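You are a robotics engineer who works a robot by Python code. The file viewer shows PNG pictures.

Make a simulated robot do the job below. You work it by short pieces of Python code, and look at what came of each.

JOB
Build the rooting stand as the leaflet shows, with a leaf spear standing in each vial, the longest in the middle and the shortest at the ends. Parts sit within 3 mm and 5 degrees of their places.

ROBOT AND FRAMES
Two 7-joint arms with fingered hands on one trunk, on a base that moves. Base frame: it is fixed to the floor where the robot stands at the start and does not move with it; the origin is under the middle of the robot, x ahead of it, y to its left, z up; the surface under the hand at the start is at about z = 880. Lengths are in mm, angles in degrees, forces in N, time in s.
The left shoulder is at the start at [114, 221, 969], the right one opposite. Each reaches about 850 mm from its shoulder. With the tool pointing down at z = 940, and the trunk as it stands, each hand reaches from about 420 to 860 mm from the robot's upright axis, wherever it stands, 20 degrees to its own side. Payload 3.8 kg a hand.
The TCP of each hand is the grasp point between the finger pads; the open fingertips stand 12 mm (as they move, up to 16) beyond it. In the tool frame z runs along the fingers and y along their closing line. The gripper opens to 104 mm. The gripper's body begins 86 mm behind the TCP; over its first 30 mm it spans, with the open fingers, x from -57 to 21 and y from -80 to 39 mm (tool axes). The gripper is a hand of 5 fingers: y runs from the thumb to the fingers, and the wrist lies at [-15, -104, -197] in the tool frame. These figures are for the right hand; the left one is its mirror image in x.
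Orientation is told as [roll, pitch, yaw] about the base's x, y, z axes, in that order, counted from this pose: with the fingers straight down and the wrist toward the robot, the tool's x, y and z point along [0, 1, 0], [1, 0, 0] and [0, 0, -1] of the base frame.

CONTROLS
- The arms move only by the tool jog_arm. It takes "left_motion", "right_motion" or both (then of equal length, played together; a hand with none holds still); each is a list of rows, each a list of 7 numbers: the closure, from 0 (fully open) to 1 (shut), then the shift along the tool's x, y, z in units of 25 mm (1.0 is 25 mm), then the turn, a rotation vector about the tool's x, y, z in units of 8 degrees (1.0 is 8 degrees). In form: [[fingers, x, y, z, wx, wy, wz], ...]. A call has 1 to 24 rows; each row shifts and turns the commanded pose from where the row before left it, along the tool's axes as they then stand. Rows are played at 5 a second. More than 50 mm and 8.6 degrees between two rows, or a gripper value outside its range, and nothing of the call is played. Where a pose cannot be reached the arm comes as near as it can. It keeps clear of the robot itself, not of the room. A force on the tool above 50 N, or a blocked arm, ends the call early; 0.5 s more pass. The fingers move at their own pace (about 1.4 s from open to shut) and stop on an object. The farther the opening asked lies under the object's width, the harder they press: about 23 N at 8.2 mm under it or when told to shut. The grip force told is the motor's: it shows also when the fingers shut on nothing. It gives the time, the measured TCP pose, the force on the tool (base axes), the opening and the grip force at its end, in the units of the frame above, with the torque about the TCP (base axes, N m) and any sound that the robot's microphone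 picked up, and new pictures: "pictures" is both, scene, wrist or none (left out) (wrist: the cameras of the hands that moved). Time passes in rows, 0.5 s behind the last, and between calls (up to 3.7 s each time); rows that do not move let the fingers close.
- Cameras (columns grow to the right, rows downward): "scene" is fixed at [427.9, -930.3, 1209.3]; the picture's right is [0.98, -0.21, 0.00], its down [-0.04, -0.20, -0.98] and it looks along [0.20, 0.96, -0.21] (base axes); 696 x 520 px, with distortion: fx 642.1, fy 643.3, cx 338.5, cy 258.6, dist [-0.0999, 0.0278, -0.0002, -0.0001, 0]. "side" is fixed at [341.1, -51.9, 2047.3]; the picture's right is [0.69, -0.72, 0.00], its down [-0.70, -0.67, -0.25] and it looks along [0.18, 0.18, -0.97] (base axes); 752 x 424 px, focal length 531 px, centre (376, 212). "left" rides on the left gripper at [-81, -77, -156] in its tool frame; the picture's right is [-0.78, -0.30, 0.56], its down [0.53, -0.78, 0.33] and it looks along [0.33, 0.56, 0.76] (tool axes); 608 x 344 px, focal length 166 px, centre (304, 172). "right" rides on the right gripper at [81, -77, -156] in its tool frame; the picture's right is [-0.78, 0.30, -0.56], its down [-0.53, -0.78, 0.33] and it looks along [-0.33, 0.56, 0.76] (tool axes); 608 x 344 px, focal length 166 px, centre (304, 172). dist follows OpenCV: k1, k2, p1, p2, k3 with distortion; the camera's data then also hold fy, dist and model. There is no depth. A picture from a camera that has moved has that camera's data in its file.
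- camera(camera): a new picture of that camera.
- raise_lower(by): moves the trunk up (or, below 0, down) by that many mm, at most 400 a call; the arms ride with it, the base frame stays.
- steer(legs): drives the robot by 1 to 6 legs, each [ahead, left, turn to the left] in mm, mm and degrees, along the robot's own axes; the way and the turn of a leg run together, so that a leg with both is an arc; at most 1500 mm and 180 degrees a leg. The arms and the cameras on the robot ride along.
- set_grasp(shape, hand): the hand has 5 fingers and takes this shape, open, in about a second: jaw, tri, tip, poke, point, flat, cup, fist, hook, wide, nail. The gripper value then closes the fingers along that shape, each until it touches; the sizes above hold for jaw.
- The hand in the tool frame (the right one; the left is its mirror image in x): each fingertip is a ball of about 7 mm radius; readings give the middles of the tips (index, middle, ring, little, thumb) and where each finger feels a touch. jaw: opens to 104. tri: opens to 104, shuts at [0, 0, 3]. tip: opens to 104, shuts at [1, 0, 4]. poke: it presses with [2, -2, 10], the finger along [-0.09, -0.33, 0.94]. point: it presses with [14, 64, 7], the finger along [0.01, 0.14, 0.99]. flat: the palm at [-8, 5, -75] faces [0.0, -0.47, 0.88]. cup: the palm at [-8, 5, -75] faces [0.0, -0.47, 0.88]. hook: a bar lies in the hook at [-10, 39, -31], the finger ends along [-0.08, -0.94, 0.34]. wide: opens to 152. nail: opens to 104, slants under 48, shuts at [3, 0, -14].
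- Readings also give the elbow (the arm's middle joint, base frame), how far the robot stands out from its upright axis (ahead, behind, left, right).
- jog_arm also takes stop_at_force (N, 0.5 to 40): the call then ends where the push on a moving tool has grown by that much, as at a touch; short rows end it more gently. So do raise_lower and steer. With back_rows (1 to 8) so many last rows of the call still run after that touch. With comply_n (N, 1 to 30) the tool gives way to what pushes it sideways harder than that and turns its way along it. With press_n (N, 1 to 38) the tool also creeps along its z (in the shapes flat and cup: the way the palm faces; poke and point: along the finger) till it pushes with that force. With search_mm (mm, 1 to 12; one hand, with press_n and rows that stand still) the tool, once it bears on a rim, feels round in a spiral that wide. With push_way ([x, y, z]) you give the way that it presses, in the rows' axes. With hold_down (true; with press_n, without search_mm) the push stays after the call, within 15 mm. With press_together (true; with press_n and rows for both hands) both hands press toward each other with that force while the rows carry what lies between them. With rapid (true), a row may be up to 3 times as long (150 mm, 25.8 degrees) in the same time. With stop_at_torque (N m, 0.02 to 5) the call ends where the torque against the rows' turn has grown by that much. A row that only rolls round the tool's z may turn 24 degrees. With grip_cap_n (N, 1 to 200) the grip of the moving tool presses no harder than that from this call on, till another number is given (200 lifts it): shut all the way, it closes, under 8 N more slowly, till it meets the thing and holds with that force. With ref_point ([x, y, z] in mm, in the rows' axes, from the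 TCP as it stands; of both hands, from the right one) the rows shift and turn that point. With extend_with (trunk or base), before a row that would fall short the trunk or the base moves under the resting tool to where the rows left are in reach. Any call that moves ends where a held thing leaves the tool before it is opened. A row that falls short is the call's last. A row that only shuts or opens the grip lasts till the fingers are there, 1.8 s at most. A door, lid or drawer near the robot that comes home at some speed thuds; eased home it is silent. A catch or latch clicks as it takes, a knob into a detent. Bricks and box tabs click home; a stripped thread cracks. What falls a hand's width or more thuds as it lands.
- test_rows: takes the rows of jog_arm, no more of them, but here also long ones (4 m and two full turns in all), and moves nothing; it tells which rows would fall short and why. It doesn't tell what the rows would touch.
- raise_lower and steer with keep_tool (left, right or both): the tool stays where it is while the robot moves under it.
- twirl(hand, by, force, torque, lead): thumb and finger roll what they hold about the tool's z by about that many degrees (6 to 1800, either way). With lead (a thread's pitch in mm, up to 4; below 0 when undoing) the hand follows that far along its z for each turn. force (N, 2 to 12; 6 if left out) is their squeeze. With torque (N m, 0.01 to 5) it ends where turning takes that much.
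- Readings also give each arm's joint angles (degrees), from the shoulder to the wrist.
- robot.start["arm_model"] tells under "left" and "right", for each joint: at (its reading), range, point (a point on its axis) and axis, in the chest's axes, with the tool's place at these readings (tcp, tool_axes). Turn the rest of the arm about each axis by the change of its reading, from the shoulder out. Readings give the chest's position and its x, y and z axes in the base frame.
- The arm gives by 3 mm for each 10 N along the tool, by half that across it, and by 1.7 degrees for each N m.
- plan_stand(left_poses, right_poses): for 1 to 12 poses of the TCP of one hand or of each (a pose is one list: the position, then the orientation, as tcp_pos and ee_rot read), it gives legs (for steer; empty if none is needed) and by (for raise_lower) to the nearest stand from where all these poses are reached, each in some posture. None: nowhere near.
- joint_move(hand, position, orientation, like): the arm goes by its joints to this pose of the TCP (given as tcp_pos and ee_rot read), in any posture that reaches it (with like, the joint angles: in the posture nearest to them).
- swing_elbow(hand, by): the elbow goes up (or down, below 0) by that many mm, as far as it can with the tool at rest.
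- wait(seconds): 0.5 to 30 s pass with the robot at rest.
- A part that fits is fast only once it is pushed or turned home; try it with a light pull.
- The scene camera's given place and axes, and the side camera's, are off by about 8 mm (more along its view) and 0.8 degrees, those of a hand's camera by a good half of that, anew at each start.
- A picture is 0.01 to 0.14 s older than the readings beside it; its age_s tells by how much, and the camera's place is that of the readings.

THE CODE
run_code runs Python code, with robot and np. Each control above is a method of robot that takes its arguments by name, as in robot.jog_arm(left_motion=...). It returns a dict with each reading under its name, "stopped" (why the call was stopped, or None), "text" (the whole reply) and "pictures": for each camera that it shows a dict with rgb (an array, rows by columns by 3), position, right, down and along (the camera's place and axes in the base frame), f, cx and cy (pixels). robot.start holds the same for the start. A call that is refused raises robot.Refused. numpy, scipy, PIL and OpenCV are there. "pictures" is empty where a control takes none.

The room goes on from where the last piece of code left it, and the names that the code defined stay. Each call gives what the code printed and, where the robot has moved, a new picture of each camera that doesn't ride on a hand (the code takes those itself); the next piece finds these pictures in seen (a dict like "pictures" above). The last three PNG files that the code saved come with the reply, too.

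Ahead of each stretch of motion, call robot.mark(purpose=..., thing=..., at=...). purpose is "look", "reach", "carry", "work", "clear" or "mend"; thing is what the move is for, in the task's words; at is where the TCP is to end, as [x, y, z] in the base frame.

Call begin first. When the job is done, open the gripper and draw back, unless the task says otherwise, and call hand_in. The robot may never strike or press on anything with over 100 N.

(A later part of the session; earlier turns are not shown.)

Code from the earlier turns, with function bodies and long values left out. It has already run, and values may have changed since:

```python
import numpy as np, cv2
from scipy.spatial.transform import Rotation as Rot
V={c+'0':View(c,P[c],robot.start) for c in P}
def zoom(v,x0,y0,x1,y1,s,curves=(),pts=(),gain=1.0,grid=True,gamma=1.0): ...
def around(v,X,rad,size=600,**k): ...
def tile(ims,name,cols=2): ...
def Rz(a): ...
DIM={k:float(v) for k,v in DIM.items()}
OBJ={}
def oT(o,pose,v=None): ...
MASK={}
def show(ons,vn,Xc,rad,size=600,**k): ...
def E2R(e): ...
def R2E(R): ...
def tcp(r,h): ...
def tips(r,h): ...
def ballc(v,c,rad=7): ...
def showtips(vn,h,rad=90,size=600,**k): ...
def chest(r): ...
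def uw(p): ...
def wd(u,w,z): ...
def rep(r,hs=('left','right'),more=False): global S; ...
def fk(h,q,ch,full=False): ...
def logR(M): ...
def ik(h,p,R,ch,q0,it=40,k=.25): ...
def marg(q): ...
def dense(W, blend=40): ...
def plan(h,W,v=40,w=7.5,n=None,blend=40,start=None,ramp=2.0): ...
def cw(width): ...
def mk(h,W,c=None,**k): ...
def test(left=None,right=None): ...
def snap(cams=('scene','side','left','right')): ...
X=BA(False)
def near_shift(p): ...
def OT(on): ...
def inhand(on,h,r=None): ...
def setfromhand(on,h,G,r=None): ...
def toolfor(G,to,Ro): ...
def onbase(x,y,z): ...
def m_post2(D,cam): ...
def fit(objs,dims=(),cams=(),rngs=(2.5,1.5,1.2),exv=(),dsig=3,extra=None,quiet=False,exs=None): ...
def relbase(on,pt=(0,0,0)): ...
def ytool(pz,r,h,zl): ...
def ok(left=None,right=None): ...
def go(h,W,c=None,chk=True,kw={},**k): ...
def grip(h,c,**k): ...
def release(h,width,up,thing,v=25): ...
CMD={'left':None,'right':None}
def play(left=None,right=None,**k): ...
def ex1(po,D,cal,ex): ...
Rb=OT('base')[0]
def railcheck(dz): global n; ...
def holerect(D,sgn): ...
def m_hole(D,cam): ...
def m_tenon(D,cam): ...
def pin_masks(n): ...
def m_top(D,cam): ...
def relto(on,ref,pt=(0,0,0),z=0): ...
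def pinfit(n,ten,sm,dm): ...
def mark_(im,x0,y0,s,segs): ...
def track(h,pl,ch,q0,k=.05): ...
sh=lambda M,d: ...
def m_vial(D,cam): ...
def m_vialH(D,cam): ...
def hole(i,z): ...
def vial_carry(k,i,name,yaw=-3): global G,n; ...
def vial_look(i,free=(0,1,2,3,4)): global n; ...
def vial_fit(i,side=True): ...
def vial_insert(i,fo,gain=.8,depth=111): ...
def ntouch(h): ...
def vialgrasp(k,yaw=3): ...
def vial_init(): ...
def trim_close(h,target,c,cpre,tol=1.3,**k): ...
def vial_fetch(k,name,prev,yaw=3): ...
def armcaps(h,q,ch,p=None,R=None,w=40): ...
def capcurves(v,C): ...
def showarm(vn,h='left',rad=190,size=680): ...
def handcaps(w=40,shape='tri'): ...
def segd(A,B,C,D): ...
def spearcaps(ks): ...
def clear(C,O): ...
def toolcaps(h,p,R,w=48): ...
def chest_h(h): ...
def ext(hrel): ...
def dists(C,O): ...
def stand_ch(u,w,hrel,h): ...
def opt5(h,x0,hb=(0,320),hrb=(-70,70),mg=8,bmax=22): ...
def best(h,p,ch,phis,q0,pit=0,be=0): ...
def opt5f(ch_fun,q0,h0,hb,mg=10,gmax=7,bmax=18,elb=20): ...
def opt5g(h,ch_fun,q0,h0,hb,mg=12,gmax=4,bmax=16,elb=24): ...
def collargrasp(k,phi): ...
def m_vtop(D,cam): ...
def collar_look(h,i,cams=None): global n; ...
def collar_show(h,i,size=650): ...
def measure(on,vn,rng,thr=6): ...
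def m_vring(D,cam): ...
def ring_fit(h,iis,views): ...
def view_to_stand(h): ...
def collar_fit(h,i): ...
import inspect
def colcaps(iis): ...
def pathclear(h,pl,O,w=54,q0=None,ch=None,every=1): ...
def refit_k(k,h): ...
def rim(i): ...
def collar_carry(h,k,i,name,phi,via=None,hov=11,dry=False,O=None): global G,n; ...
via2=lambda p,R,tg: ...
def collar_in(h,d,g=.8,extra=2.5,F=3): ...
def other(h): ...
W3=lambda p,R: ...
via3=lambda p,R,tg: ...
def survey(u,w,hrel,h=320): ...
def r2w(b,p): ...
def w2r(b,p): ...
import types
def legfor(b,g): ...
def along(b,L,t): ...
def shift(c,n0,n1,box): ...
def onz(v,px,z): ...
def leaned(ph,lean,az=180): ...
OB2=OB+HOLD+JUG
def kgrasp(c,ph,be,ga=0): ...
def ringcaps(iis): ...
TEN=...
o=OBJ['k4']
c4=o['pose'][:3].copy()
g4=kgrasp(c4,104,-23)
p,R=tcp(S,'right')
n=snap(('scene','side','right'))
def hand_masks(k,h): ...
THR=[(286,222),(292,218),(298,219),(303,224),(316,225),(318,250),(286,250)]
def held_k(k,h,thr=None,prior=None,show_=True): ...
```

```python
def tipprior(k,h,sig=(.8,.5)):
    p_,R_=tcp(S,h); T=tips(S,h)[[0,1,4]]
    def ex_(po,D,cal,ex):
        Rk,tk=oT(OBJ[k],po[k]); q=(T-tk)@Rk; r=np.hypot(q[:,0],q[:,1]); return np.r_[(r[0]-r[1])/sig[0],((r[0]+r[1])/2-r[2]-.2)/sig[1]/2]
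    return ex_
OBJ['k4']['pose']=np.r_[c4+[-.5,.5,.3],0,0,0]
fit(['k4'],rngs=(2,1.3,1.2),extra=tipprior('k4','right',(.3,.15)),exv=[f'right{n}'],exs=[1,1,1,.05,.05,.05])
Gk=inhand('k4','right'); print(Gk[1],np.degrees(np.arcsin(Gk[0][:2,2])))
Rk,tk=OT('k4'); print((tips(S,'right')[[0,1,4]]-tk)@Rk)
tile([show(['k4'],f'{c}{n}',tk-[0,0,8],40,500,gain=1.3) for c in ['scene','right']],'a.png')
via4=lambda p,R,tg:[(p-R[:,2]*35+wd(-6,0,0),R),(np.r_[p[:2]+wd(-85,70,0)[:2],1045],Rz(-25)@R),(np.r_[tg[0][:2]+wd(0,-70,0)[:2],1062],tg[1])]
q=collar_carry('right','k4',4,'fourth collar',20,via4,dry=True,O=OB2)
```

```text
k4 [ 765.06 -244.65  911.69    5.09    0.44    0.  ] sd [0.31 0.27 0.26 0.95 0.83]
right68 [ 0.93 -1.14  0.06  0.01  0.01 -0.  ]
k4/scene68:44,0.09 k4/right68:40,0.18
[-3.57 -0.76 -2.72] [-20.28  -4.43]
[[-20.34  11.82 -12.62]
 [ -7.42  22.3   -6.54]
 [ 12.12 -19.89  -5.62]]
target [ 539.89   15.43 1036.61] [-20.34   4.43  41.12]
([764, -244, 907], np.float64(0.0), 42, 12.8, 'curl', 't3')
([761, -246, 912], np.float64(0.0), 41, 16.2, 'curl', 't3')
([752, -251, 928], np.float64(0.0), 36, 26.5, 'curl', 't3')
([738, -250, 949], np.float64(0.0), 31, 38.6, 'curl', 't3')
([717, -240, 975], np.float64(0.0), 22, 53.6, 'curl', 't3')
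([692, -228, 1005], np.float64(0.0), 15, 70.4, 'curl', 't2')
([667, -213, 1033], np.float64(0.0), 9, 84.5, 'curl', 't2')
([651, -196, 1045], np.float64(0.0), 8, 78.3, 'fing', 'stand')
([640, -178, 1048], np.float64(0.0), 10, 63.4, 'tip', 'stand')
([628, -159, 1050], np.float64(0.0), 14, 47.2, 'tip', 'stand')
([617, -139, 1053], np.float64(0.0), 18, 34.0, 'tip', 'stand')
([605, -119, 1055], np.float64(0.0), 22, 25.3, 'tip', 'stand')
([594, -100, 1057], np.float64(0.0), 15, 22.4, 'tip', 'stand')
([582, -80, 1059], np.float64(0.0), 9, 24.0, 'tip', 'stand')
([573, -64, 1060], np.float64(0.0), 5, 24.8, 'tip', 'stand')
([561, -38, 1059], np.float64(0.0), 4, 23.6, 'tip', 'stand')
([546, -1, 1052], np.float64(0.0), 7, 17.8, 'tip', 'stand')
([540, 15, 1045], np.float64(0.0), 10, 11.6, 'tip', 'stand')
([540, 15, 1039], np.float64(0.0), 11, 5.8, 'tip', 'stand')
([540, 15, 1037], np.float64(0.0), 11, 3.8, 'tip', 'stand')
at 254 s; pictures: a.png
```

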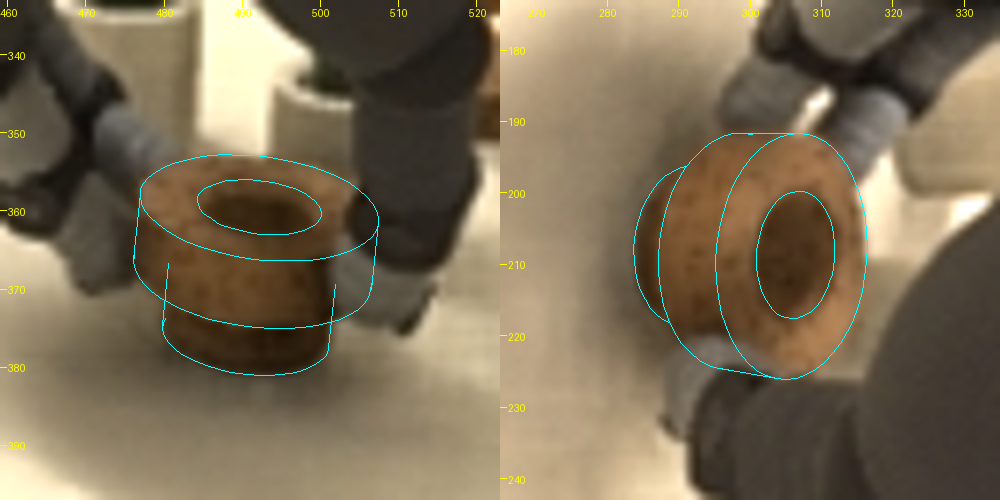

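```python
via4=lambda p,R,tg:[(p-R[:,2]*35+wd(-6,0,0),R),(np.r_[p[:2]+wd(-75,85,0)[:2],1035],Rz(-25)@R),(np.r_[tg[0][:2]+wd(3,-65,0)[:2],1060],Rz(16)@tg[1])]
collar_carry('right','k4',4,'fourth collar',26,via4,hov=10)
tile([show(['kH','w4'],f'{c}{n}',hole(4,1015),55,550,gain=1.4) for c in ['scene','side','right']]+[show(['top','c3','c2','w5'],f'right{n}',hole(4,1000),150,550,gain=1.2)],'a.png')
```

```text
target [ 539.67   15.29 1035.61] [-20.34   4.43  47.12]
t 257.4 stopped: None
  right [538.4, 14.3, 1036.1] [-20.3, 4.6, 47.4] F [0.4, -0.4, 1.3] T [0.02, 0.03, -0.03] w 31.0 g 10.3 q [60, 30, -57, 77, 23, -103, 59]
   tips [[9.5, 21.5, 4.1], [-8.2, 22.2, 4.1], [-24.5, -4.2, -64.8], [-36.6, -5.9, -69.5], [-0.6, -23.6, 2.0]]
  > right_touch: [[6.7, 16.3, 4.9], [-7.4, 17.5, 4.8], -, -, [-0.8, -18.0, 3.5]]
  > right joints allow a turn about the tool's z of: [60.0, -110.0]
snap 69
at 257 s; pictures: scene, side, a.png
```

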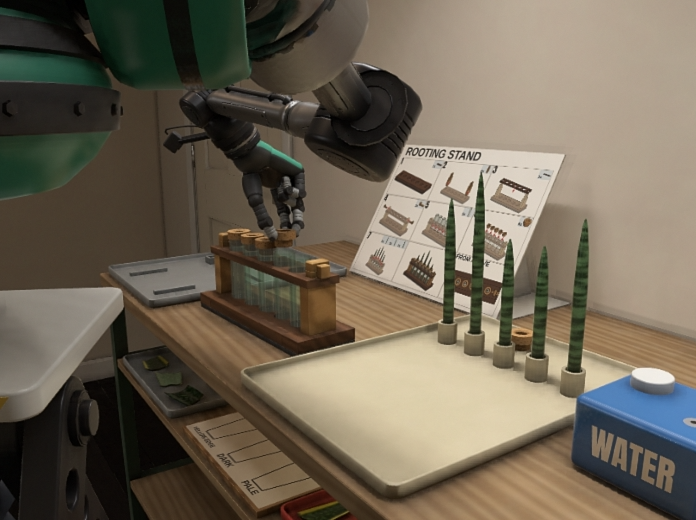

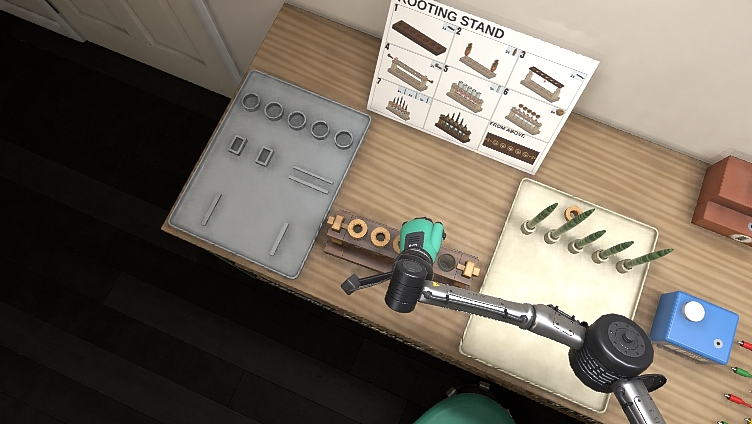

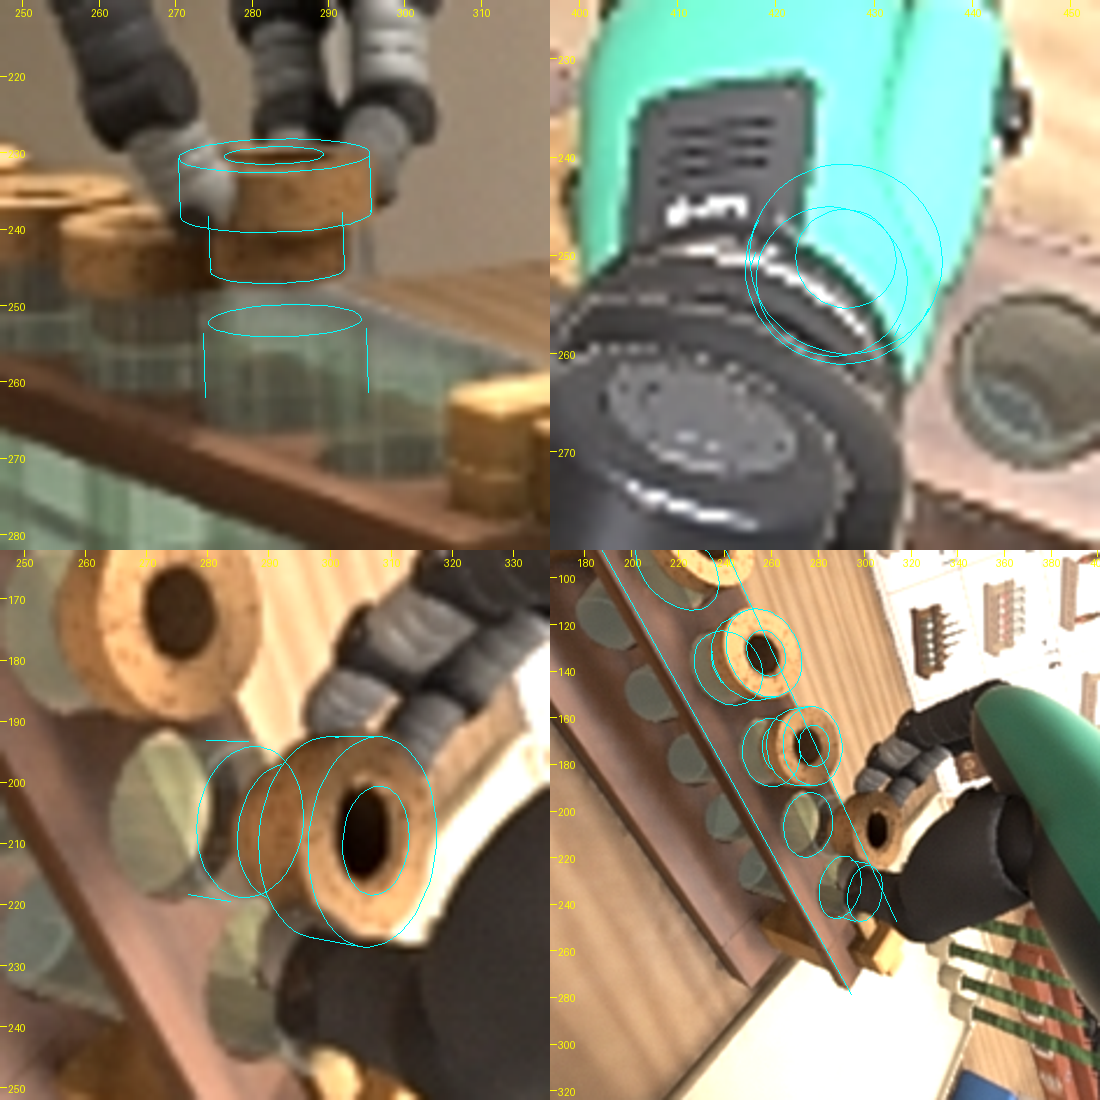

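```python
print(S['right_elbow'],uw(S['right_elbow']))
for i in (1,2,3):
    o=OBJ[f'c{i}']; o['pose']=np.r_[rim(i)[:2],1018.3,0,0,0]; o['free']=[0,1,2]; o['views']=['side63','scene63']
    o['keep']=lambda P,vn:(np.hypot(P[:,0],P[:,1])>15)&((P[:,2]>-1)|((P[:,0]<-12)&('scene' in vn)))
fit(['c1','c2','c3'],rngs=(1.5,1.2))
print([(OBJ[f'c{i}']['pose'][:3]-rim(i)).round(1).tolist() for i in (1,2,3)])
HM=[(608,130),(343,130),(295,168),(291,186),(283,198),(281,214),(288,226),(286,245),(330,260),(608,344)]
def view_r(cs,exs=[1.2,1.2,1.2,.15,.15,.15],mask=None):
    vn=f'right{n}'; L=[]
    OBJ['top_']=dict(OBJ['top'],views=[vn],free=[],keep=lambda P,vn:(P[:,0]<-25)); L.append('top_')
    OBJ['b_']=dict(OBJ['base'],views=[vn],free=[],keep=lambda P,vn:P[:,0]<-45); L.append('b_')
    for i in cs: OBJ[f'c{i}_']=dict(OBJ[f'c{i}'],views=[vn],free=[],keep=lambda P,vn:(np.hypot(P[:,0],P[:,1])>15)&(P[:,2]>-13)); L.append(f'c{i}_')
    for k in L: MASK[(k,vn)]=[mask or HM]
    fit(L,exv=[vn],rngs=(2,1.3,1.2),exs=exs)
view_r([2,3])
OBJ['kH']['keep']=lambda P,vn:np.hypot(P[:,0],P[:,1])>11
held_k('kH','right',[(286,224),(292,220),(298,221),(303,226),(316,227),(318,250),(286,250)],show_=False)
def plug(i,k='kH'):
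    Rk,tk=OT(k); d=tk-Rk[:,2]*(DIM['ch']+DIM['qh'])-rim(i); print('plug vs rim',d@Rb,'axis',np.degrees(Rk[:,2]@Rb)[:2]); return d
d=plug(4); Rk,tk=OT('kH'); print((tips(S,'right')[[0,1,4]]-tk)@Rk)
tile([show(['kH','w4','c3'],f'{c}{n}',hole(4,1015),50,600,gain=1.4) for c in ['scene','right']],'a.png')
```

```text
[585.9, -306.4, 1200.1] [ 437.18 -496.02 1200.1 ]
c1 [ 480.29  141.58 1019.46    0.      0.      0.  ] sd [0.27 0.38 0.26]
c2 [ 499.91   97.76 1019.38    0.      0.      0.  ] sd [0.26 0.36 0.23]
c3 [ 519.52   56.31 1019.31    0.      0.      0.  ] sd [0.26 0.35 0.23]
c1/side63:24,0.11 c1/scene63:30,0.17 c2/side63:24,0.07 c2/scene63:32,0.07 c3/side63:24,0.11 c3/scene63:32,0.09
[[-0.7, 0.6, 13.0], [0.0, -1.3, 12.9], [0.1, -1.1, 12.8]]
right69 [ 1.03  0.62  1.18 -0.05 -0.03 -0.02]
top_/right69:24,0.18 b_/right69:24,0.07 c2_/right69:43,0.19 c3_/right69:44,0.19
kH [ 540.67   13.13 1038.96   -0.78   -4.35  -77.62] sd [0.26 0.23 0.23 0.79 0.92]
kH/scene69:45,0.32 kH/right69:46,0.28
in hand [-3.31  0.44 -1.87] axis in tool [-17.18  -1.46]
plug vs rim [-1.15 -1.62  9.58] axis [1.67 4.09]
[[-20.56  10.96 -10.02]
 [ -7.23  21.39  -4.81]
 [ 12.74 -20.57  -3.89]]
at 257 s; pictures: a.png
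```

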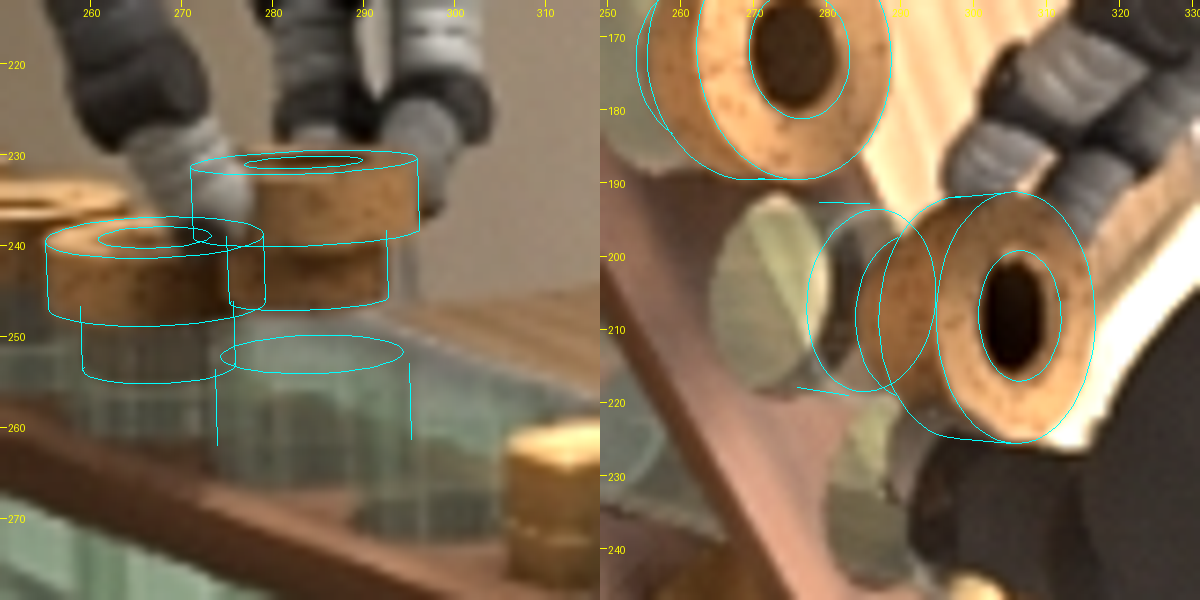

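```python
def collar_in2(h,d,g=.8,gt=.65,extra=2.0,F=3):
    p,R=tcp(S,h); Rk,tk=OT('kH'); pl=tk-Rk[:,2]*(DIM['ch']+DIM['qh']); c=np.r_[-g*d[:2],0]
    Rc=Rot.from_rotvec(np.cross(Rk[:,2],[0,0,1.])*gt).as_matrix(); p1=pl+Rc@(p-pl)+c; R1=Rc@R
    zs=p1[2]-d[2]-DIM['qh']+1; print('seat z expected',round(zs,1))
    W=[(p1-[0,0,max(1,d[2]-7)],R1),(np.r_[p1[:2],zs-1-extra],R1)]
    return go(h,W,v=[2.5,4.5],w=1.5,blend=1,ramp=1,kw=dict(stop_at_force=F,more=True))
G=inhand('kH','right')
collar_in2('right',d)
collar_look('right',4); V[f'right{n}'].ex=V['right69'].ex.copy(); print(OBJ['kH']['pose'])
tile([show(['kH','w4'],f'{c}{n}',hole(4,1015),50,550,gain=1.4) for c in ['scene','right']]+[around(V[f'{c}{n}'],hole(4,1015),50,550,gain=1.4) for c in ['scene','right']],'a.png')
```

```text
seat z expected 1016.4
t 259.7 stopped: stopped in row 8 (right hand): the force on the tool changed by as much as was asked; the commanded pose now lies on the row's line, as far along as the tool got
  right [538.3, 16.0, 1016.7] [-18.2, 2.5, 47.4] F [0.0, -0.6, 2.0] T [0.02, 0.01, -0.02] w 31.0 g 10.1 q [58, 31, -59, 78, 21, -100, 63]
   tips [[9.1, 19.7, 3.8], [-8.2, 22.2, 4.1], [-24.5, -4.2, -64.8], [-36.6, -5.9, -69.5], [-0.6, -23.6, 2.0]]
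  > right_touch: [[6.9, 15.9, 5.3], [-6.0, 17.1, 4.0], -, -, [-1.7, -17.5, 3.1]]
  > right joints allow a turn about the tool's z of: [60.0, -120.0]
  > stopped in row 8 (right hand): the force on the tool changed by as much as was asked; the commanded pose now lies on the row's line, as far along as the tool got
snap 70
[ 540.57   14.68 1019.49   -0.27   -1.43  -77.78]
at 260 s; pictures: scene, side, a.png
```

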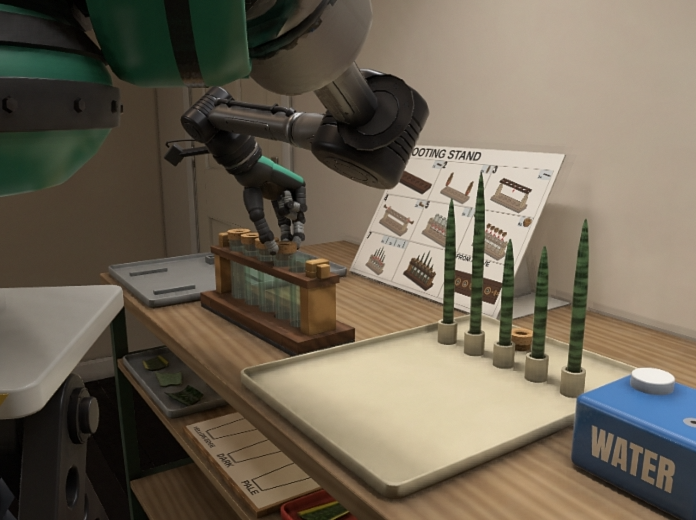

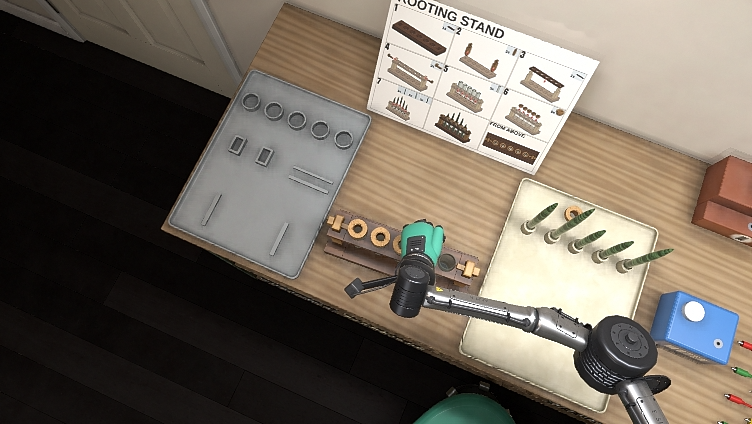

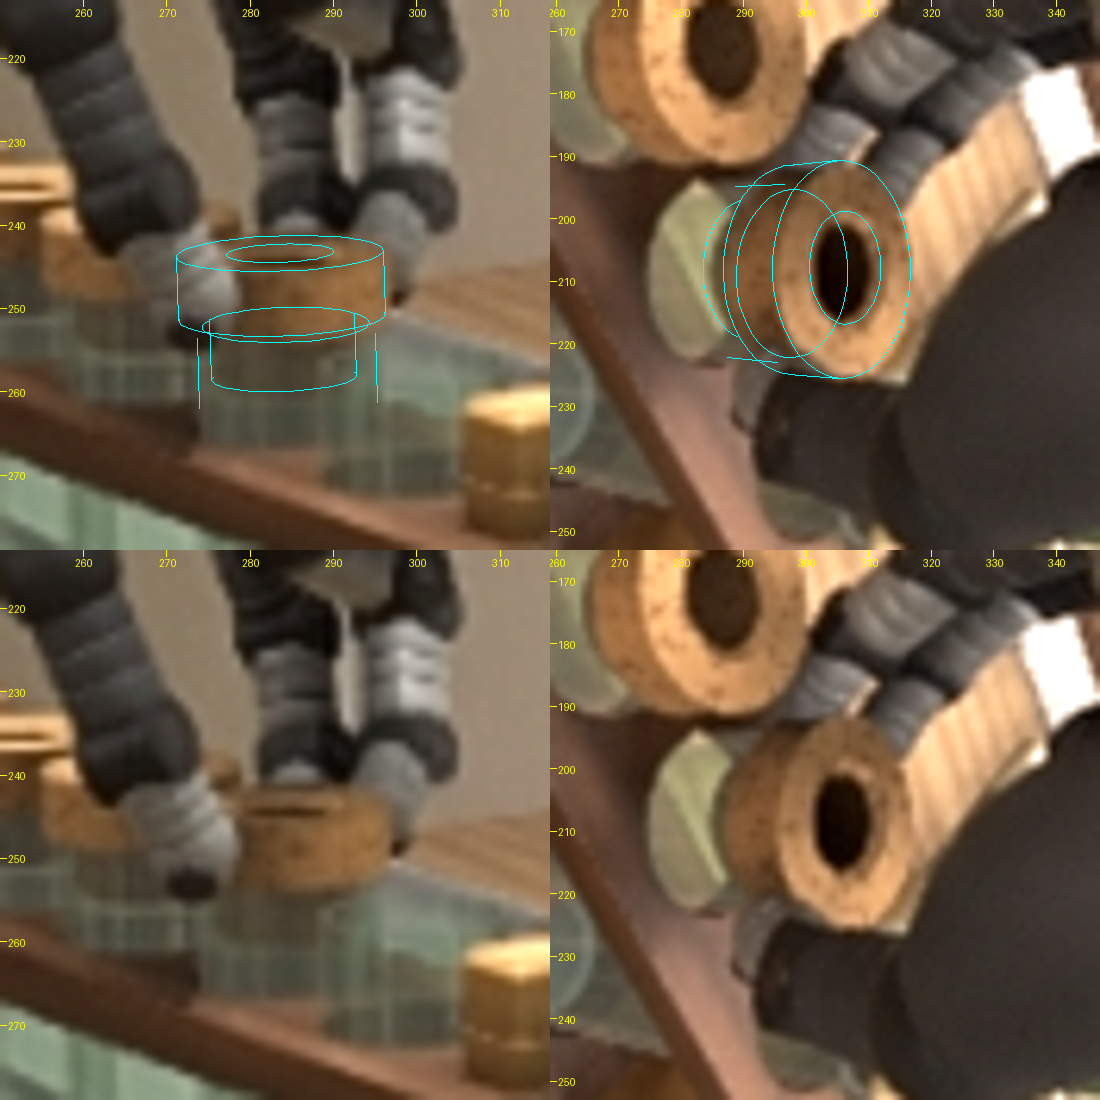

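```python
OBJ['c4']=dict(OBJ['kH'])
o=OBJ['k5']; print(o['pose']); o['views']=['scene69','side69','right64','right63']; o['free']=[0,1,2]
tile([show(['k5'],vn,o['pose'][:3],45,400,gain=1.2) for vn in ['scene69','side69','right65','right66']],'a.png',cols=4)
c5=o['pose'][:3].copy(); c5[2]=909.7; print(uw(c5))
ch=chest(S); q0=np.array(S['right_joint angles'])
q5=np.array([55,63,-82,30,145,-58,-62.])
for ph in [55,62,68,74,80]:
    for be in [12,17,22]:
        for ga in [0,-4]:
            p,R=kgrasp(c5,ph,be,ga); q,e=ik('right',p,R,ch,q5,it=100,k=.1)
            C=armcaps('right',q,ch,p,R,w=52); D_=dists(C,OB2); i=np.argsort(D_.min(1))[:3]
            print(ph,be,ga,np.round(q),round(e,1),round(marg(q)),[(C[j][0],OB2[D_[j].argmin()][0],round(D_[j].min())) for j in i])
```

```text
[ 851.89 -155.78  909.2     0.      0.      0.  ]
[ 739.48 -450.72  909.7 ]
55 12 0 [ 31.  79. -61.  62. 134. -30. -38.] 0.0 30 [('fore', 't5', 5), ('cam', 't3', 12), ('j6', 't5', 14)]
55 12 -4 [ 18.  79. -48.  64. 138. -26. -45.] 0.0 26 [('fore', 't5', -2), ('brk', 't4', 2), ('j6', 't5', 4)]
55 17 0 [ 23.  75. -48.  56. 135. -37. -41.] 0.0 29 [('fore', 't5', 10), ('cam', 't3', 14), ('brk', 't4', 15)]
55 17 -4 [ 10.  74. -32.  58. 135. -35. -45.] 0.0 29 [('brk', 't4', 3), ('fore', 't5', 8), ('cam', 't4', 12)]
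55 22 0 [ 20.  70. -37.  49. 131. -45. -43.] 0.0 33 [('fore', 't5', 15), ('cam', 't4', 16), ('brk', 't4', 18)]
55 22 -4 [ 10.  68. -24.  51. 130. -44. -46.] 0.0 34 [('cam', 't4', 5), ('brk', 't4', 7), ('fore', 't5', 17)]
62 12 0 [ 29.  75. -54.  56. 133. -38. -47.] 0.0 31 [('fore', 't5', 11), ('brk', 't4', 14), ('cam', 't3', 14)]
62 12 -4 [ 17.  75. -41.  58. 136. -36. -52.] 0.0 28 [('brk', 't4', 1), ('fore', 't5', 7), ('cam', 't4', 11)]
62 17 0 [ 26.  71. -44.  48. 131. -46. -49.] 0.0 33 [('cam', 't4', 14), ('fore', 't5', 15), ('brk', 't4', 17)]
62 17 -4 [ 16.  70. -32.  50. 132. -45. -53.] 0.0 32 [('cam', 't4', 4), ('brk', 't4', 5), ('fore', 't5', 14)]
62 22 0 [ 28.  65. -37.  39. 128. -55. -51.] 0.0 36 [('cam', 't4', 14), ('fore', 't5', 16), ('brk', 't4', 22)]
62 22 -4 [ 20.  64. -28.  41. 128. -54. -54.] 0.0 36 [('cam', 't4', 3), ('brk', 't4', 11), ('fore', 't5', 19)]
68 12 0 [ 29.  72. -50.  50. 131. -45. -54.] 0.0 33 [('cam', 't4', 13), ('brk', 't4', 13), ('fore', 't5', 15)]
68 12 -4 [ 20.  71. -38.  52. 133. -44. -58.] 0.0 31 [('brk', 't4', 1), ('cam', 't4', 3), ('fore', 't5', 12)]
68 17 0 [ 30.  66. -43.  41. 128. -54. -56.] 0.0 36 [('cam', 't4', 11), ('fore', 't5', 16), ('brk', 't4', 18)]
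68 17 -4 [ 23.  66. -33.  42. 129. -53. -59.] 0.0 35 [('cam', 't4', 0), ('brk', 't4', 7), ('fore', 't5', 16)]
68 22 0 [ 38.  59. -40.  25. 123. -64. -60.] 0.0 23 [('fore', 't5', 11), ('cam', 't4', 15), ('brk', 't4', 25)]
68 22 -4 [ 32.  60. -32.  29. 125. -63. -62.] 0.0 27 [('cam', 't4', 5), ('fore', 't5', 14), ('brk', 't4', 16)]
74 12 0 [ 32.  68. -47.  43. 128. -53. -61.] 0.0 36 [('cam', 't4', 7), ('brk', 't4', 13), ('fore', 't5', 17)]
74 12 -4 [ 25.  67. -38.  44. 130. -52. -65.] 0.0 34 [('cam', 't4', -3), ('brk', 't4', 3), ('fore', 't5', 15)]
74 17 0 [ 38.  61. -43.  30. 124. -63. -64.] 0.0 28 [('cam', 't4', 10), ('fore', 't5', 14), ('brk', 't4', 20)]
74 17 -4 [ 32.  61. -36.  32. 125. -62. -67.] 0.0 30 [('cam', 't4', 1), ('brk', 't4', 11), ('fore', 't5', 13)]
74 22 0 [ 48.  53. -43.  11. 119. -72. -69.] 5.3 9 [('fore', 't5', 8), ('cam', 't4', 18), ('fore2', 't5', 27)]
74 22 -4 [ 46.  54. -38.  11. 120. -72. -73.] 4.4 9 [('fore', 't5', 6), ('cam', 't4', 11), ('brk', 't4', 21)]
80 12 0 [ 37.  63. -47.  34. 125. -61. -68.] 0.0 32 [('cam', 't4', 4), ('brk', 't4', 14), ('fore', 't5', 16)]
80 12 -4 [ 32.  63. -39.  35. 126. -61. -72.] 0.0 33 [('cam', 't4', -4), ('brk', 't4', 6), ('fore', 't5', 14)]
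80 17 0 [ 50.  53. -46.  11. 119. -72. -75.] 2.5 9 [('fore', 't5', 11), ('cam', 't4', 12), ('brk', 't4', 22)]
80 17 -4 [ 47.  53. -41.  11. 120. -72. -78.] 2.0 9 [('cam', 't4', 5), ('fore', 't5', 7), ('brk', 't4', 16)]
80 22 0 [ 55.  49. -34.   2. 105. -77. -77.] 14.4 0 [('fore', 't5', 11), ('fore2', 't5', 19), ('cam', 't4', 23)]
80 22 -4 [ 53.  50. -31.   2. 108. -78. -80.] 15.0 0 [('fore', 't5', 6), ('fore2', 't5', 16), ('cam', 't4', 18)]
at 260 s; pictures: a.png
```

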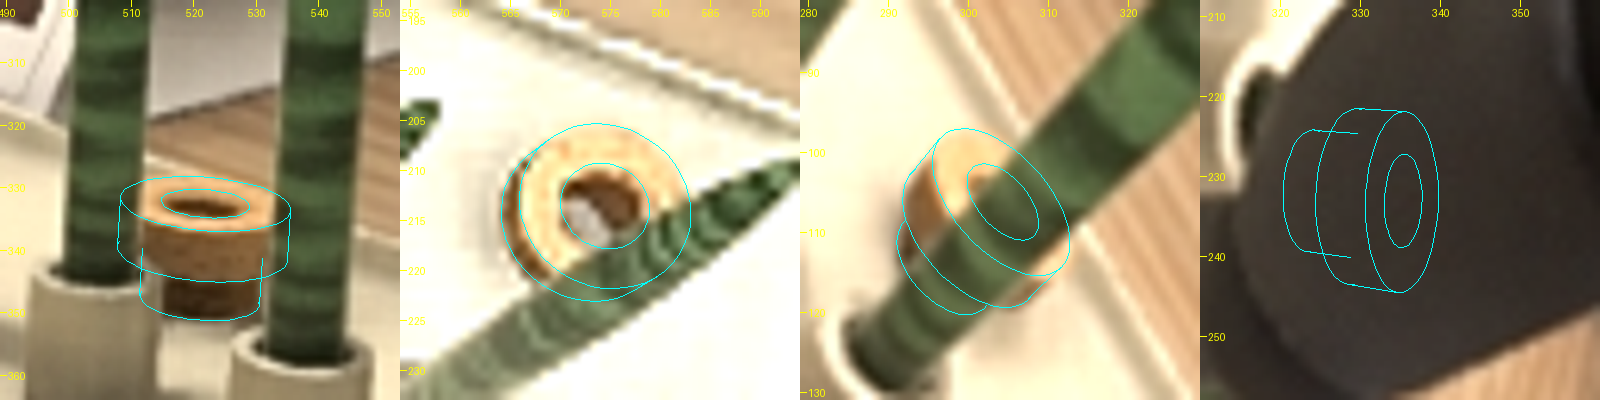

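```python
def path5(g5,p,R):
    zt=g5[1][:,2]
    return [(p+[0,0,45],R),(wd(560,-370,1165),Rz(10)@E2R([0,0,21+40])),(np.r_[(g5[0]+wd(25,0,0))[:2],1178],g5[1]),(g5[0]+wd(16,0,90),g5[1]),(g5[0]-zt*26,g5[1]),g5]
p0,R0=tcp(S,'right')
for ph,be,ga in [(58,17,4),(62,17,3),(62,20,3),(66,17,4),(66,14,4),(70,14,4),(58,20,4),(54,20,4)]:
    g5=kgrasp(c5,ph,be,ga); pl=plan('right',path5(g5,p0,R0),v=[25,40,40,30,20,10],blend=[30,70,50,25,5])
    q=q0.copy(); worst=(99,)
    for j,(p_,R_) in enumerate(zip(pl[0],pl[1])):
        q,e=ik('right',p_,R_,ch,q,it=14,k=.05)
        if j>3:
            c=clear(armcaps('right',q,ch,p_,R_,w=52),[o for o in OB2 if o[0]!='stand'])
            if c[0]<worst[0]: worst=(float(c[0]),c[1],c[2],np.round(uw(p_)).tolist())
    C=armcaps('right',q,ch,*g5,w=52); D_=dists(C,OB2); i=np.argsort(D_.min(1))[:4]
    print(ph,be,ga,np.round(q),round(e,1),'elb',np.round(uw(fk('right',q,ch,True)[2][3])),[(C[j][0],OB2[D_[j].argmin()][0],round(D_[j].min())) for j in i],'path',worst)
```

```text
58 17 4 [ 38.  63. -43.  40. 109. -65. -84.] 0.0 elb [ 491. -670. 1219.] [('cam', 't4', -5), ('brk', 't4', 5), ('fore', 't5', 24), ('fing', 'h2', 27)] path (-5.2, 'cam', 't4', [739.0, -451.0, 908.0])
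62 17 3 [ 41.  60. -42.  34. 108. -69. -91.] 0.0 elb [ 491. -656. 1216.] [('cam', 't4', -5), ('brk', 't4', 6), ('fore', 't5', 24), ('fing', 'h2', 25)] path (-4.9, 'cam', 't4', [740.0, -451.0, 908.0])
62 20 3 [ 48.  55. -42.  22. 103. -75. -94.] 0.0 elb [ 489. -621. 1218.] [('cam', 't4', 1), ('brk', 't4', 12), ('fing', 'h2', 25), ('tip', 'h2', 25)] path (0.8, 'cam', 't4', [740.0, -451.0, 908.0])
66 17 4 [ 44.  58. -42.  31. 105. -72. -95.] 0.0 elb [ 490. -643. 1216.] [('cam', 't4', -2), ('brk', 't4', 9), ('fing', 'h2', 22), ('tip', 'h2', 23)] path (-2.3, 'cam', 't4', [740.0, -451.0, 908.0])
66 14 4 [ 39.  62. -43.  39. 110. -67. -93.] 0.0 elb [ 491. -668. 1219.] [('cam', 't4', -6), ('brk', 't4', 4), ('fing', 'h2', 21), ('fing', 't2', 21)] path (-6.0, 'cam', 't4', [739.0, -451.0, 908.0])
70 14 4 [ 41.  60. -42.  35. 108. -70. -98.] 0.0 elb [ 491. -655. 1217.] [('cam', 't4', -2), ('brk', 't4', 9), ('fing', 't2', 18), ('fing', 'h2', 19)] path (-2.0, 'cam', 't4', [739.0, -451.0, 908.0])
58 20 4 [ 43.  58. -41.  31. 105. -70. -86.] 0.0 elb [ 490. -645. 1216.] [('cam', 't4', -1), ('brk', 't4', 10), ('fore', 't5', 25), ('tip', 'h2', 28)] path (-0.7, 'cam', 't4', [740.0, -451.0, 908.0])
54 20 4 [ 40.  61. -42.  36. 108. -67. -81.] 0.0 elb [ 491. -660. 1217.] [('cam', 't4', 0), ('brk', 't4', 10), ('fore', 't5', 24), ('tip', 'h2', 30)] path (-0.2, 'cam', 't4', [740.0, -451.0, 908.0])
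at 260 s; pictures: none, as the robot has not moved
```

```python
for ga in [-4,0,4]:
    p,R=kgrasp(c5,62,17,ga); C=toolcaps('right',p,R,52); cam=[c for c in C if c[0]=='cam'][0]
    print(ga,R2E(R),np.round(uw(cam[1])),clear(C,OB2))
print([np.round(uw(X[f't{k}'])) for k in range(1,6)])
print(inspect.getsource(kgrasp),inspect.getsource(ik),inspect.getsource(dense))
```

```text
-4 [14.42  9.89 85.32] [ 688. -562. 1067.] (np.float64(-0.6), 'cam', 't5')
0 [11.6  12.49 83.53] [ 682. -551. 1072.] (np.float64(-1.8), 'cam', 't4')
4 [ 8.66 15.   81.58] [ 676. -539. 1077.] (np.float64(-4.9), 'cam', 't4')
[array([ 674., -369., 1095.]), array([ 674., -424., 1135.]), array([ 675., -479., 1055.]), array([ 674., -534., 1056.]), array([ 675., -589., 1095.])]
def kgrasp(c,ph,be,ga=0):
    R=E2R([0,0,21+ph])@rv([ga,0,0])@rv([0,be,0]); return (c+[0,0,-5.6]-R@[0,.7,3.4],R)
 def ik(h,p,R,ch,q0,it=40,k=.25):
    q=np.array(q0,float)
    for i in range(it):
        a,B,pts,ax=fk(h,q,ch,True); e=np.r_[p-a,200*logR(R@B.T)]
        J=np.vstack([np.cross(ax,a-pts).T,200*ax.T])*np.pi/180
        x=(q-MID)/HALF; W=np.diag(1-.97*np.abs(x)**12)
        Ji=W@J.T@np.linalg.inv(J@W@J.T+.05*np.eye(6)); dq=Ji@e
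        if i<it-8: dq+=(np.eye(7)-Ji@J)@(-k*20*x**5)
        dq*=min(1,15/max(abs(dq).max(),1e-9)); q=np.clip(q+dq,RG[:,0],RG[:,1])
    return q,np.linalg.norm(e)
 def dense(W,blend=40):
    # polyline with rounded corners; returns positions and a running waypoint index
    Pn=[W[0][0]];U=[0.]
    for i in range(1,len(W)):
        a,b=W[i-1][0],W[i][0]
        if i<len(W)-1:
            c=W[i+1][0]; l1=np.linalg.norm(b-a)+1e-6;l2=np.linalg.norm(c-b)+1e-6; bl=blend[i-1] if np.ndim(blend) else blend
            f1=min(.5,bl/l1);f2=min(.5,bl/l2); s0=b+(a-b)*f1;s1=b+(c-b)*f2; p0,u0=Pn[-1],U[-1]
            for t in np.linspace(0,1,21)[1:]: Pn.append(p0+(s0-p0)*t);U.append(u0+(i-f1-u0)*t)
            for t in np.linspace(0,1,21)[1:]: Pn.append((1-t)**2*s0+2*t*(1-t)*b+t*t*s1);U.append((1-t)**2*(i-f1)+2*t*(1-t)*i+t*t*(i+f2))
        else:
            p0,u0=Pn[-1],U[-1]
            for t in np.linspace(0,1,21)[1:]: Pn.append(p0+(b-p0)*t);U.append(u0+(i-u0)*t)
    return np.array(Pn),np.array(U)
at 260 s; pictures: none, as the robot has not moved
```

```python
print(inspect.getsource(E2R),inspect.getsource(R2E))
R0=np.array([[0,1,0],[1,0,0],[0,0,-1.]])
import builtins,dis
names={}
def gl(code):
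    s={i.argval for i in dis.get_instructions(code) if i.opname=='LOAD_GLOBAL'}
    for c_ in code.co_consts:
        if hasattr(c_,'co_code'): s|=gl(c_)
    return s
for k_,f_ in list(globals().items()):
    if isinstance(f_,types.FunctionType) and f_.__code__.co_filename.startswith('code'):
        for nm in gl(f_.__code__):
            if nm in globals() and not callable(globals()[nm]) and not isinstance(globals()[nm],types.ModuleType): names.setdefault(nm,[]).append(k_)
print({k_:v_[:4] for k_,v_ in names.items()})
p_,R_=tcp(S,'right'); print(R2E(R_),S['right_ee_rot'],fk('right',S['right_joint angles'],chest(S))[0],p_,np.degrees(logR(fk('right',S['right_joint angles'],chest(S))[1]@R_.T)))
```

```text
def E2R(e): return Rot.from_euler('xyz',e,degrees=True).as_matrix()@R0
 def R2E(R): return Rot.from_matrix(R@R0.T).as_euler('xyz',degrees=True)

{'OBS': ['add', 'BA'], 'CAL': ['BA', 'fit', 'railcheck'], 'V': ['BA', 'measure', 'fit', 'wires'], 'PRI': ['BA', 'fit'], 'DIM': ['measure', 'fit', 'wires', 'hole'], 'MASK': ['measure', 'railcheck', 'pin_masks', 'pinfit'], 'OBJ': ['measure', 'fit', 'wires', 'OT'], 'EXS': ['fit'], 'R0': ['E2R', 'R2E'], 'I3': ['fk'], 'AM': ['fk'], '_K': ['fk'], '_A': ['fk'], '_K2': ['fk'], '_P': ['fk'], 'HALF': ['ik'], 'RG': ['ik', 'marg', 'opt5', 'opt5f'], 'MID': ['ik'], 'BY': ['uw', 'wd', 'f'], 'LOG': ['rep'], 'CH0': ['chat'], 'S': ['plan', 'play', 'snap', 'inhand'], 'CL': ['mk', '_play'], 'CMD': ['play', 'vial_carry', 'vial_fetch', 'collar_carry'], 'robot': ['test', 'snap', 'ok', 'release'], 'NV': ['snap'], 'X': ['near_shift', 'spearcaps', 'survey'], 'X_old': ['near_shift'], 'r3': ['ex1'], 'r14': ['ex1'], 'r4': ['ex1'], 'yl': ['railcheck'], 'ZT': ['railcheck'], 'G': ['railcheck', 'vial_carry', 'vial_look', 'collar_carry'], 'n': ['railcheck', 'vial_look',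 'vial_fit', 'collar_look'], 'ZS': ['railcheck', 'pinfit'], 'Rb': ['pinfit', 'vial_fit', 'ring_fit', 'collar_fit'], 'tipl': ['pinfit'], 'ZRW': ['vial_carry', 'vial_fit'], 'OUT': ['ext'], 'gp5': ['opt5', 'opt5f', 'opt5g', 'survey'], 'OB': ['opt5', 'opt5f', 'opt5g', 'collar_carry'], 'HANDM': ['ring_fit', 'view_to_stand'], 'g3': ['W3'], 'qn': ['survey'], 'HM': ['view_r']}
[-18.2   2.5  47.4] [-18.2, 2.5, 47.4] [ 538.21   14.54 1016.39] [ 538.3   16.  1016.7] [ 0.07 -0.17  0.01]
at 260 s; pictures: none, as the robot has not moved
```

```python
pc,Rc_=tcp(S,'right')
OB3=[o_ for o_ in OB2 if o_[0]!='stand']
def scan5(L_):
  for ph,be,ga in L_:
    g5=kgrasp(c5,ph,be,ga); pl=plan('right',path5(g5,pc,Rc_),v=[25,40,40,30,20,10],blend=[30,70,50,25,5])
    q=q0.copy(); worst=(99,); em=0; mm=99
    for j,(p_,R_) in enumerate(zip(pl[0],pl[1])):
        q,e=ik('right',p_,R_,ch,q,it=14,k=.05); em=max(em,e); mm=min(mm,marg(q))
        c_=clear(armcaps('right',q,ch,p_,R_,w=52),OB3)
        if c_[0]<worst[0]: worst=(float(c_[0]),c_[1],c_[2],np.round(uw(p_)).tolist())
    C_=armcaps('right',q,ch,*g5,w=52); D_=dists(C_,OB3); i=np.argsort(D_.min(1))[:4]
    print(ph,be,ga,np.round(q),round(em,1),round(mm),'elb',np.round(uw(fk('right',q,ch,True)[2][3])),[(C_[j][0],OB3[D_[j].argmin()][0],round(D_[j].min())) for j in i],'path',worst)
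scan5([(58,17,4),(62,17,3),(62,20,3),(66,17,4),(66,14,4),(70,14,4),(58,20,4),(54,20,4),(74,14,4),(70,17,3)])
```

```text
58 17 4 [ 25.  70. -40.  50. 121. -47. -38.] 0.0 11 elb [ 488. -714. 1227.] [('fore', 't5', 13), ('cam', 't3', 14), ('brk', 't3', 24), ('tip', 'h3', 27)] path (13.1, 'fore', 't5', [740.0, -452.0, 907.0])
62 17 3 [ 26.  68. -38.  46. 121. -50. -44.] 0.0 11 elb [ 487. -707. 1220.] [('fore', 't5', 14), ('cam', 't3', 16), ('brk', 't4', 26), ('tip', 'h3', 29)] path (14.0, 'fore', 't5', [740.0, -452.0, 907.0])
62 20 3 [ 28.  65. -36.  41. 120. -55. -46.] 0.0 11 elb [ 486. -695. 1212.] [('fore', 't5', 14), ('cam', 't3', 21), ('brk', 't4', 28), ('tip', 'h3', 29)] path (13.6, 'fore', 't5', [740.0, -452.0, 907.0])
66 17 4 [ 29.  64. -33.  41. 114. -57. -48.] 0.0 11 elb [ 486. -690. 1210.] [('fore', 't5', 13), ('cam', 't3', 19), ('brk', 't4', 30), ('tip', 'h3', 31)] path (12.8, 'fore', 't5', [740.0, -452.0, 907.0])
66 14 4 [ 26.  67. -35.  46. 115. -53. -45.] 0.0 11 elb [ 486. -703. 1218.] [('fore', 't5', 13), ('cam', 't3', 15), ('brk', 't3', 24), ('tip', 'h3', 31)] path (13.2, 'fore', 't5', [740.0, -451.0, 907.0])
70 14 4 [ 29.  64. -32.  42. 111. -58. -50.] 0.0 11 elb [ 486. -690. 1211.] [('fore', 't5', 13), ('cam', 't3', 17), ('brk', 't4', 27), ('tip', 'h3', 33)] path (13.0, 'fore', 't5', [740.0, -451.0, 907.0])
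58 20 4 [ 26.  67. -38.  45. 122. -51. -40.] 0.0 11 elb [ 487. -705. 1219.] [('fore', 't5', 14), ('cam', 't3', 18), ('tip', 'h3', 27), ('brk', 't3', 29)] path (14.2, 'fore', 't5', [740.0, -452.0, 907.0])
54 20 4 [ 25.  71. -42.  50. 126. -45. -36.] 0.0 11 elb [ 488. -716. 1230.] [('fore', 't5', 14), ('cam', 't3', 16), ('tip', 'h3', 25), ('brk', 't3', 26)] path (13.6, 'fore', 't5', [740.0, -452.0, 907.0])
74 14 4 [ 32.  61. -31.  36. 108. -63. -56.] 0.0 11 elb [ 486. -674. 1207.] [('fore', 't5', 12), ('cam', 't4', 19), ('brk', 't4', 27), ('tip', 'h3', 35)] path (11.7, 'fore', 't5', [740.0, -451.0, 907.0])
70 17 3 [ 32.  61. -32.  35. 113. -62. -54.] 0.0 11 elb [ 486. -676. 1207.] [('fore', 't5', 11), ('cam', 't4', 19), ('brk', 't4', 27), ('tip', 'h3', 33)] path (11.2, 'fore', 't5', [740.0, -452.0, 907.0])
at 260 s; pictures: none, as the robot has not moved
```

```python
g5=kgrasp(c5+[0,0,.4],62,19,3); zt=g5[1][:,2]
def W5(p,R): return [(p+wd(5,-12,25),R),(wd(585,-375,1180),kgrasp(c5,45,4,2)[1]),(np.r_[(g5[0]+wd(32,-3,0))[:2],1195],g5[1]),(g5[0]+wd(22,-4,110),g5[1]),(g5[0]+wd(8,-2,32),g5[1])]
k5w=dict(v=[30,40,36,34,20],blend=[20,70,50,30])
st=(pc+[0,0,30],Rc_)
pl=plan('right',W5(*st),start=st,**k5w); q=pathclear('right',pl,OB3+ringcaps([3,4,5])+TEN,w=52); print(len(pl[0]),np.round(q))
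```

```text
([538, 16, 1047], np.float64(0.0), 13, 20.0, 'tip', 'c4')
([541, 14, 1053], np.float64(0.0), 12, 24.7, 'tip', 'c4')
([549, 4, 1071], np.float64(0.0), 10, 40.5, 'tip', 'c4')
([569, -18, 1090], np.float64(0.0), 12, 61.1, 'tip', 'c5')
([593, -44, 1109], np.float64(0.0), 15, 82.1, 'tip', 'c5')
([616, -69, 1128], np.float64(0.0), 21, 107.6, 'tip', 'c5')
([640, -95, 1147], np.float64(0.0), 29, 100.6, 'tip', 't1')
([667, -118, 1164], np.float64(0.0), 28, 84.7, 'tip', 't1')
([699, -134, 1176], np.float64(0.0), 31, 72.0, 'curl', 't2')
([733, -142, 1183], np.float64(0.0), 38, 52.7, 'tip', 't2')
([768, -144, 1186], np.float64(0.0), 45, 45.5, 'tip', 't2')
([804, -145, 1189], np.float64(0.0), 49, 45.8, 'tip', 't2')
([840, -146, 1192], np.float64(0.0), 46, 66.0, 'tip', 't2')
([872, -148, 1180], np.float64(0.0), 36, 86.6, 'tip', 't2')
([881, -149, 1149], np.float64(0.0), 39, 86.6, 'tip', 't2')
([880, -150, 1115], np.float64(0.0), 44, 82.1, 'tip', 't2')
([878, -151, 1081], np.float64(0.0), 48, 65.2, 'tip', 't3')
([876, -152, 1048], np.float64(0.0), 48, 59.3, 'tip', 't3')
([874, -152, 1018], np.float64(0.0), 47, 53.7, 'tip', 't3')
([871, -153, 998], np.float64(0.0), 47, 51.3, 'tip', 't3')
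([868, -154, 979], np.float64(0.0), 46, 48.3, 'tip', 't3')
([865, -155, 959], np.float64(0.0), 46, 45.1, 'tip', 't3')
([862, -155, 945], np.float64(0.0), 44, 42.7, 'tip', 't3')
([861, -155, 940], np.float64(0.0), 44, 38.8, 'fore', 't5')
24 [ 26.  68. -32.  46. 117. -56. -42.]
at 260 s; pictures: none, as the robot has not moved
```

```python
release('right',47,30,'fourth collar')
robot.mark(purpose='reach',thing='fifth collar',at=g5[0].tolist())
st=CMD['right']; rows=mk('right',W5(*st),c=cw(52),start=st,n=24,**k5w); ok(right=rows)
play(right=rows,more=True)
n=snap(('scene','side','right')); print('elbow',uw(S['right_elbow']))
qa=np.array(S['right_joint angles']); print(clear(other('right')[-6:],OB3))
qe,e=ik('right',*g5,chest(S),qa,it=14,k=.05); print(np.round(qe),clear(armcaps('right',qe,chest(S),*g5,w=52),OB3))
zoom(V[f'scene{n}'],400,100,696,400,3.6,gain=1.3).save('a.png')
tile([show(['k5'],f'{c}{n}',c5+[0,0,10],70,550) for c in ['side','right']],'b.png')
```

```text
t 261.8 stopped: None
  right [539.4, 14.5, 1046.7] [-18.2, 2.5, 47.6] F [0.0, -0.4, -0.2] T [0.0, 0.02, 0.02] w 47.2 g 0.1 q [60, 31, -57, 80, 22, -103, 61]
  > right joints allow a turn about the tool's z of: [60.0, -120.0]
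t 267.0 stopped: None
  right [861.5, -157.1, 939.9] [18.9, 3.1, 82.9] F [-0.8, -0.4, -0.7] T [0.0, 0.05, 0.0] w 51.1 g 0.1 q [27, 71, -37, 47, 121, -55, -42]
   tips [[9.1, 33.4, 4.4], [-8.1, 33.3, 4.1], [-24.6, -7.6, -54.6], [-35.6, -8.1, -61.7], [0.7, -33.5, 2.2]]
  > right joints allow a turn about the tool's z of: [120.0, -10.0]
snap 71
elbow [ 490.1  -711.71 1233.8 ]
(np.float64(41.8), 'fore', 't5')
[ 26.  67. -36.  44. 121. -53. -45.] (np.float64(14.8), 'fore', 't5')
at 267 s; pictures: scene, side, a.png, b.png
```

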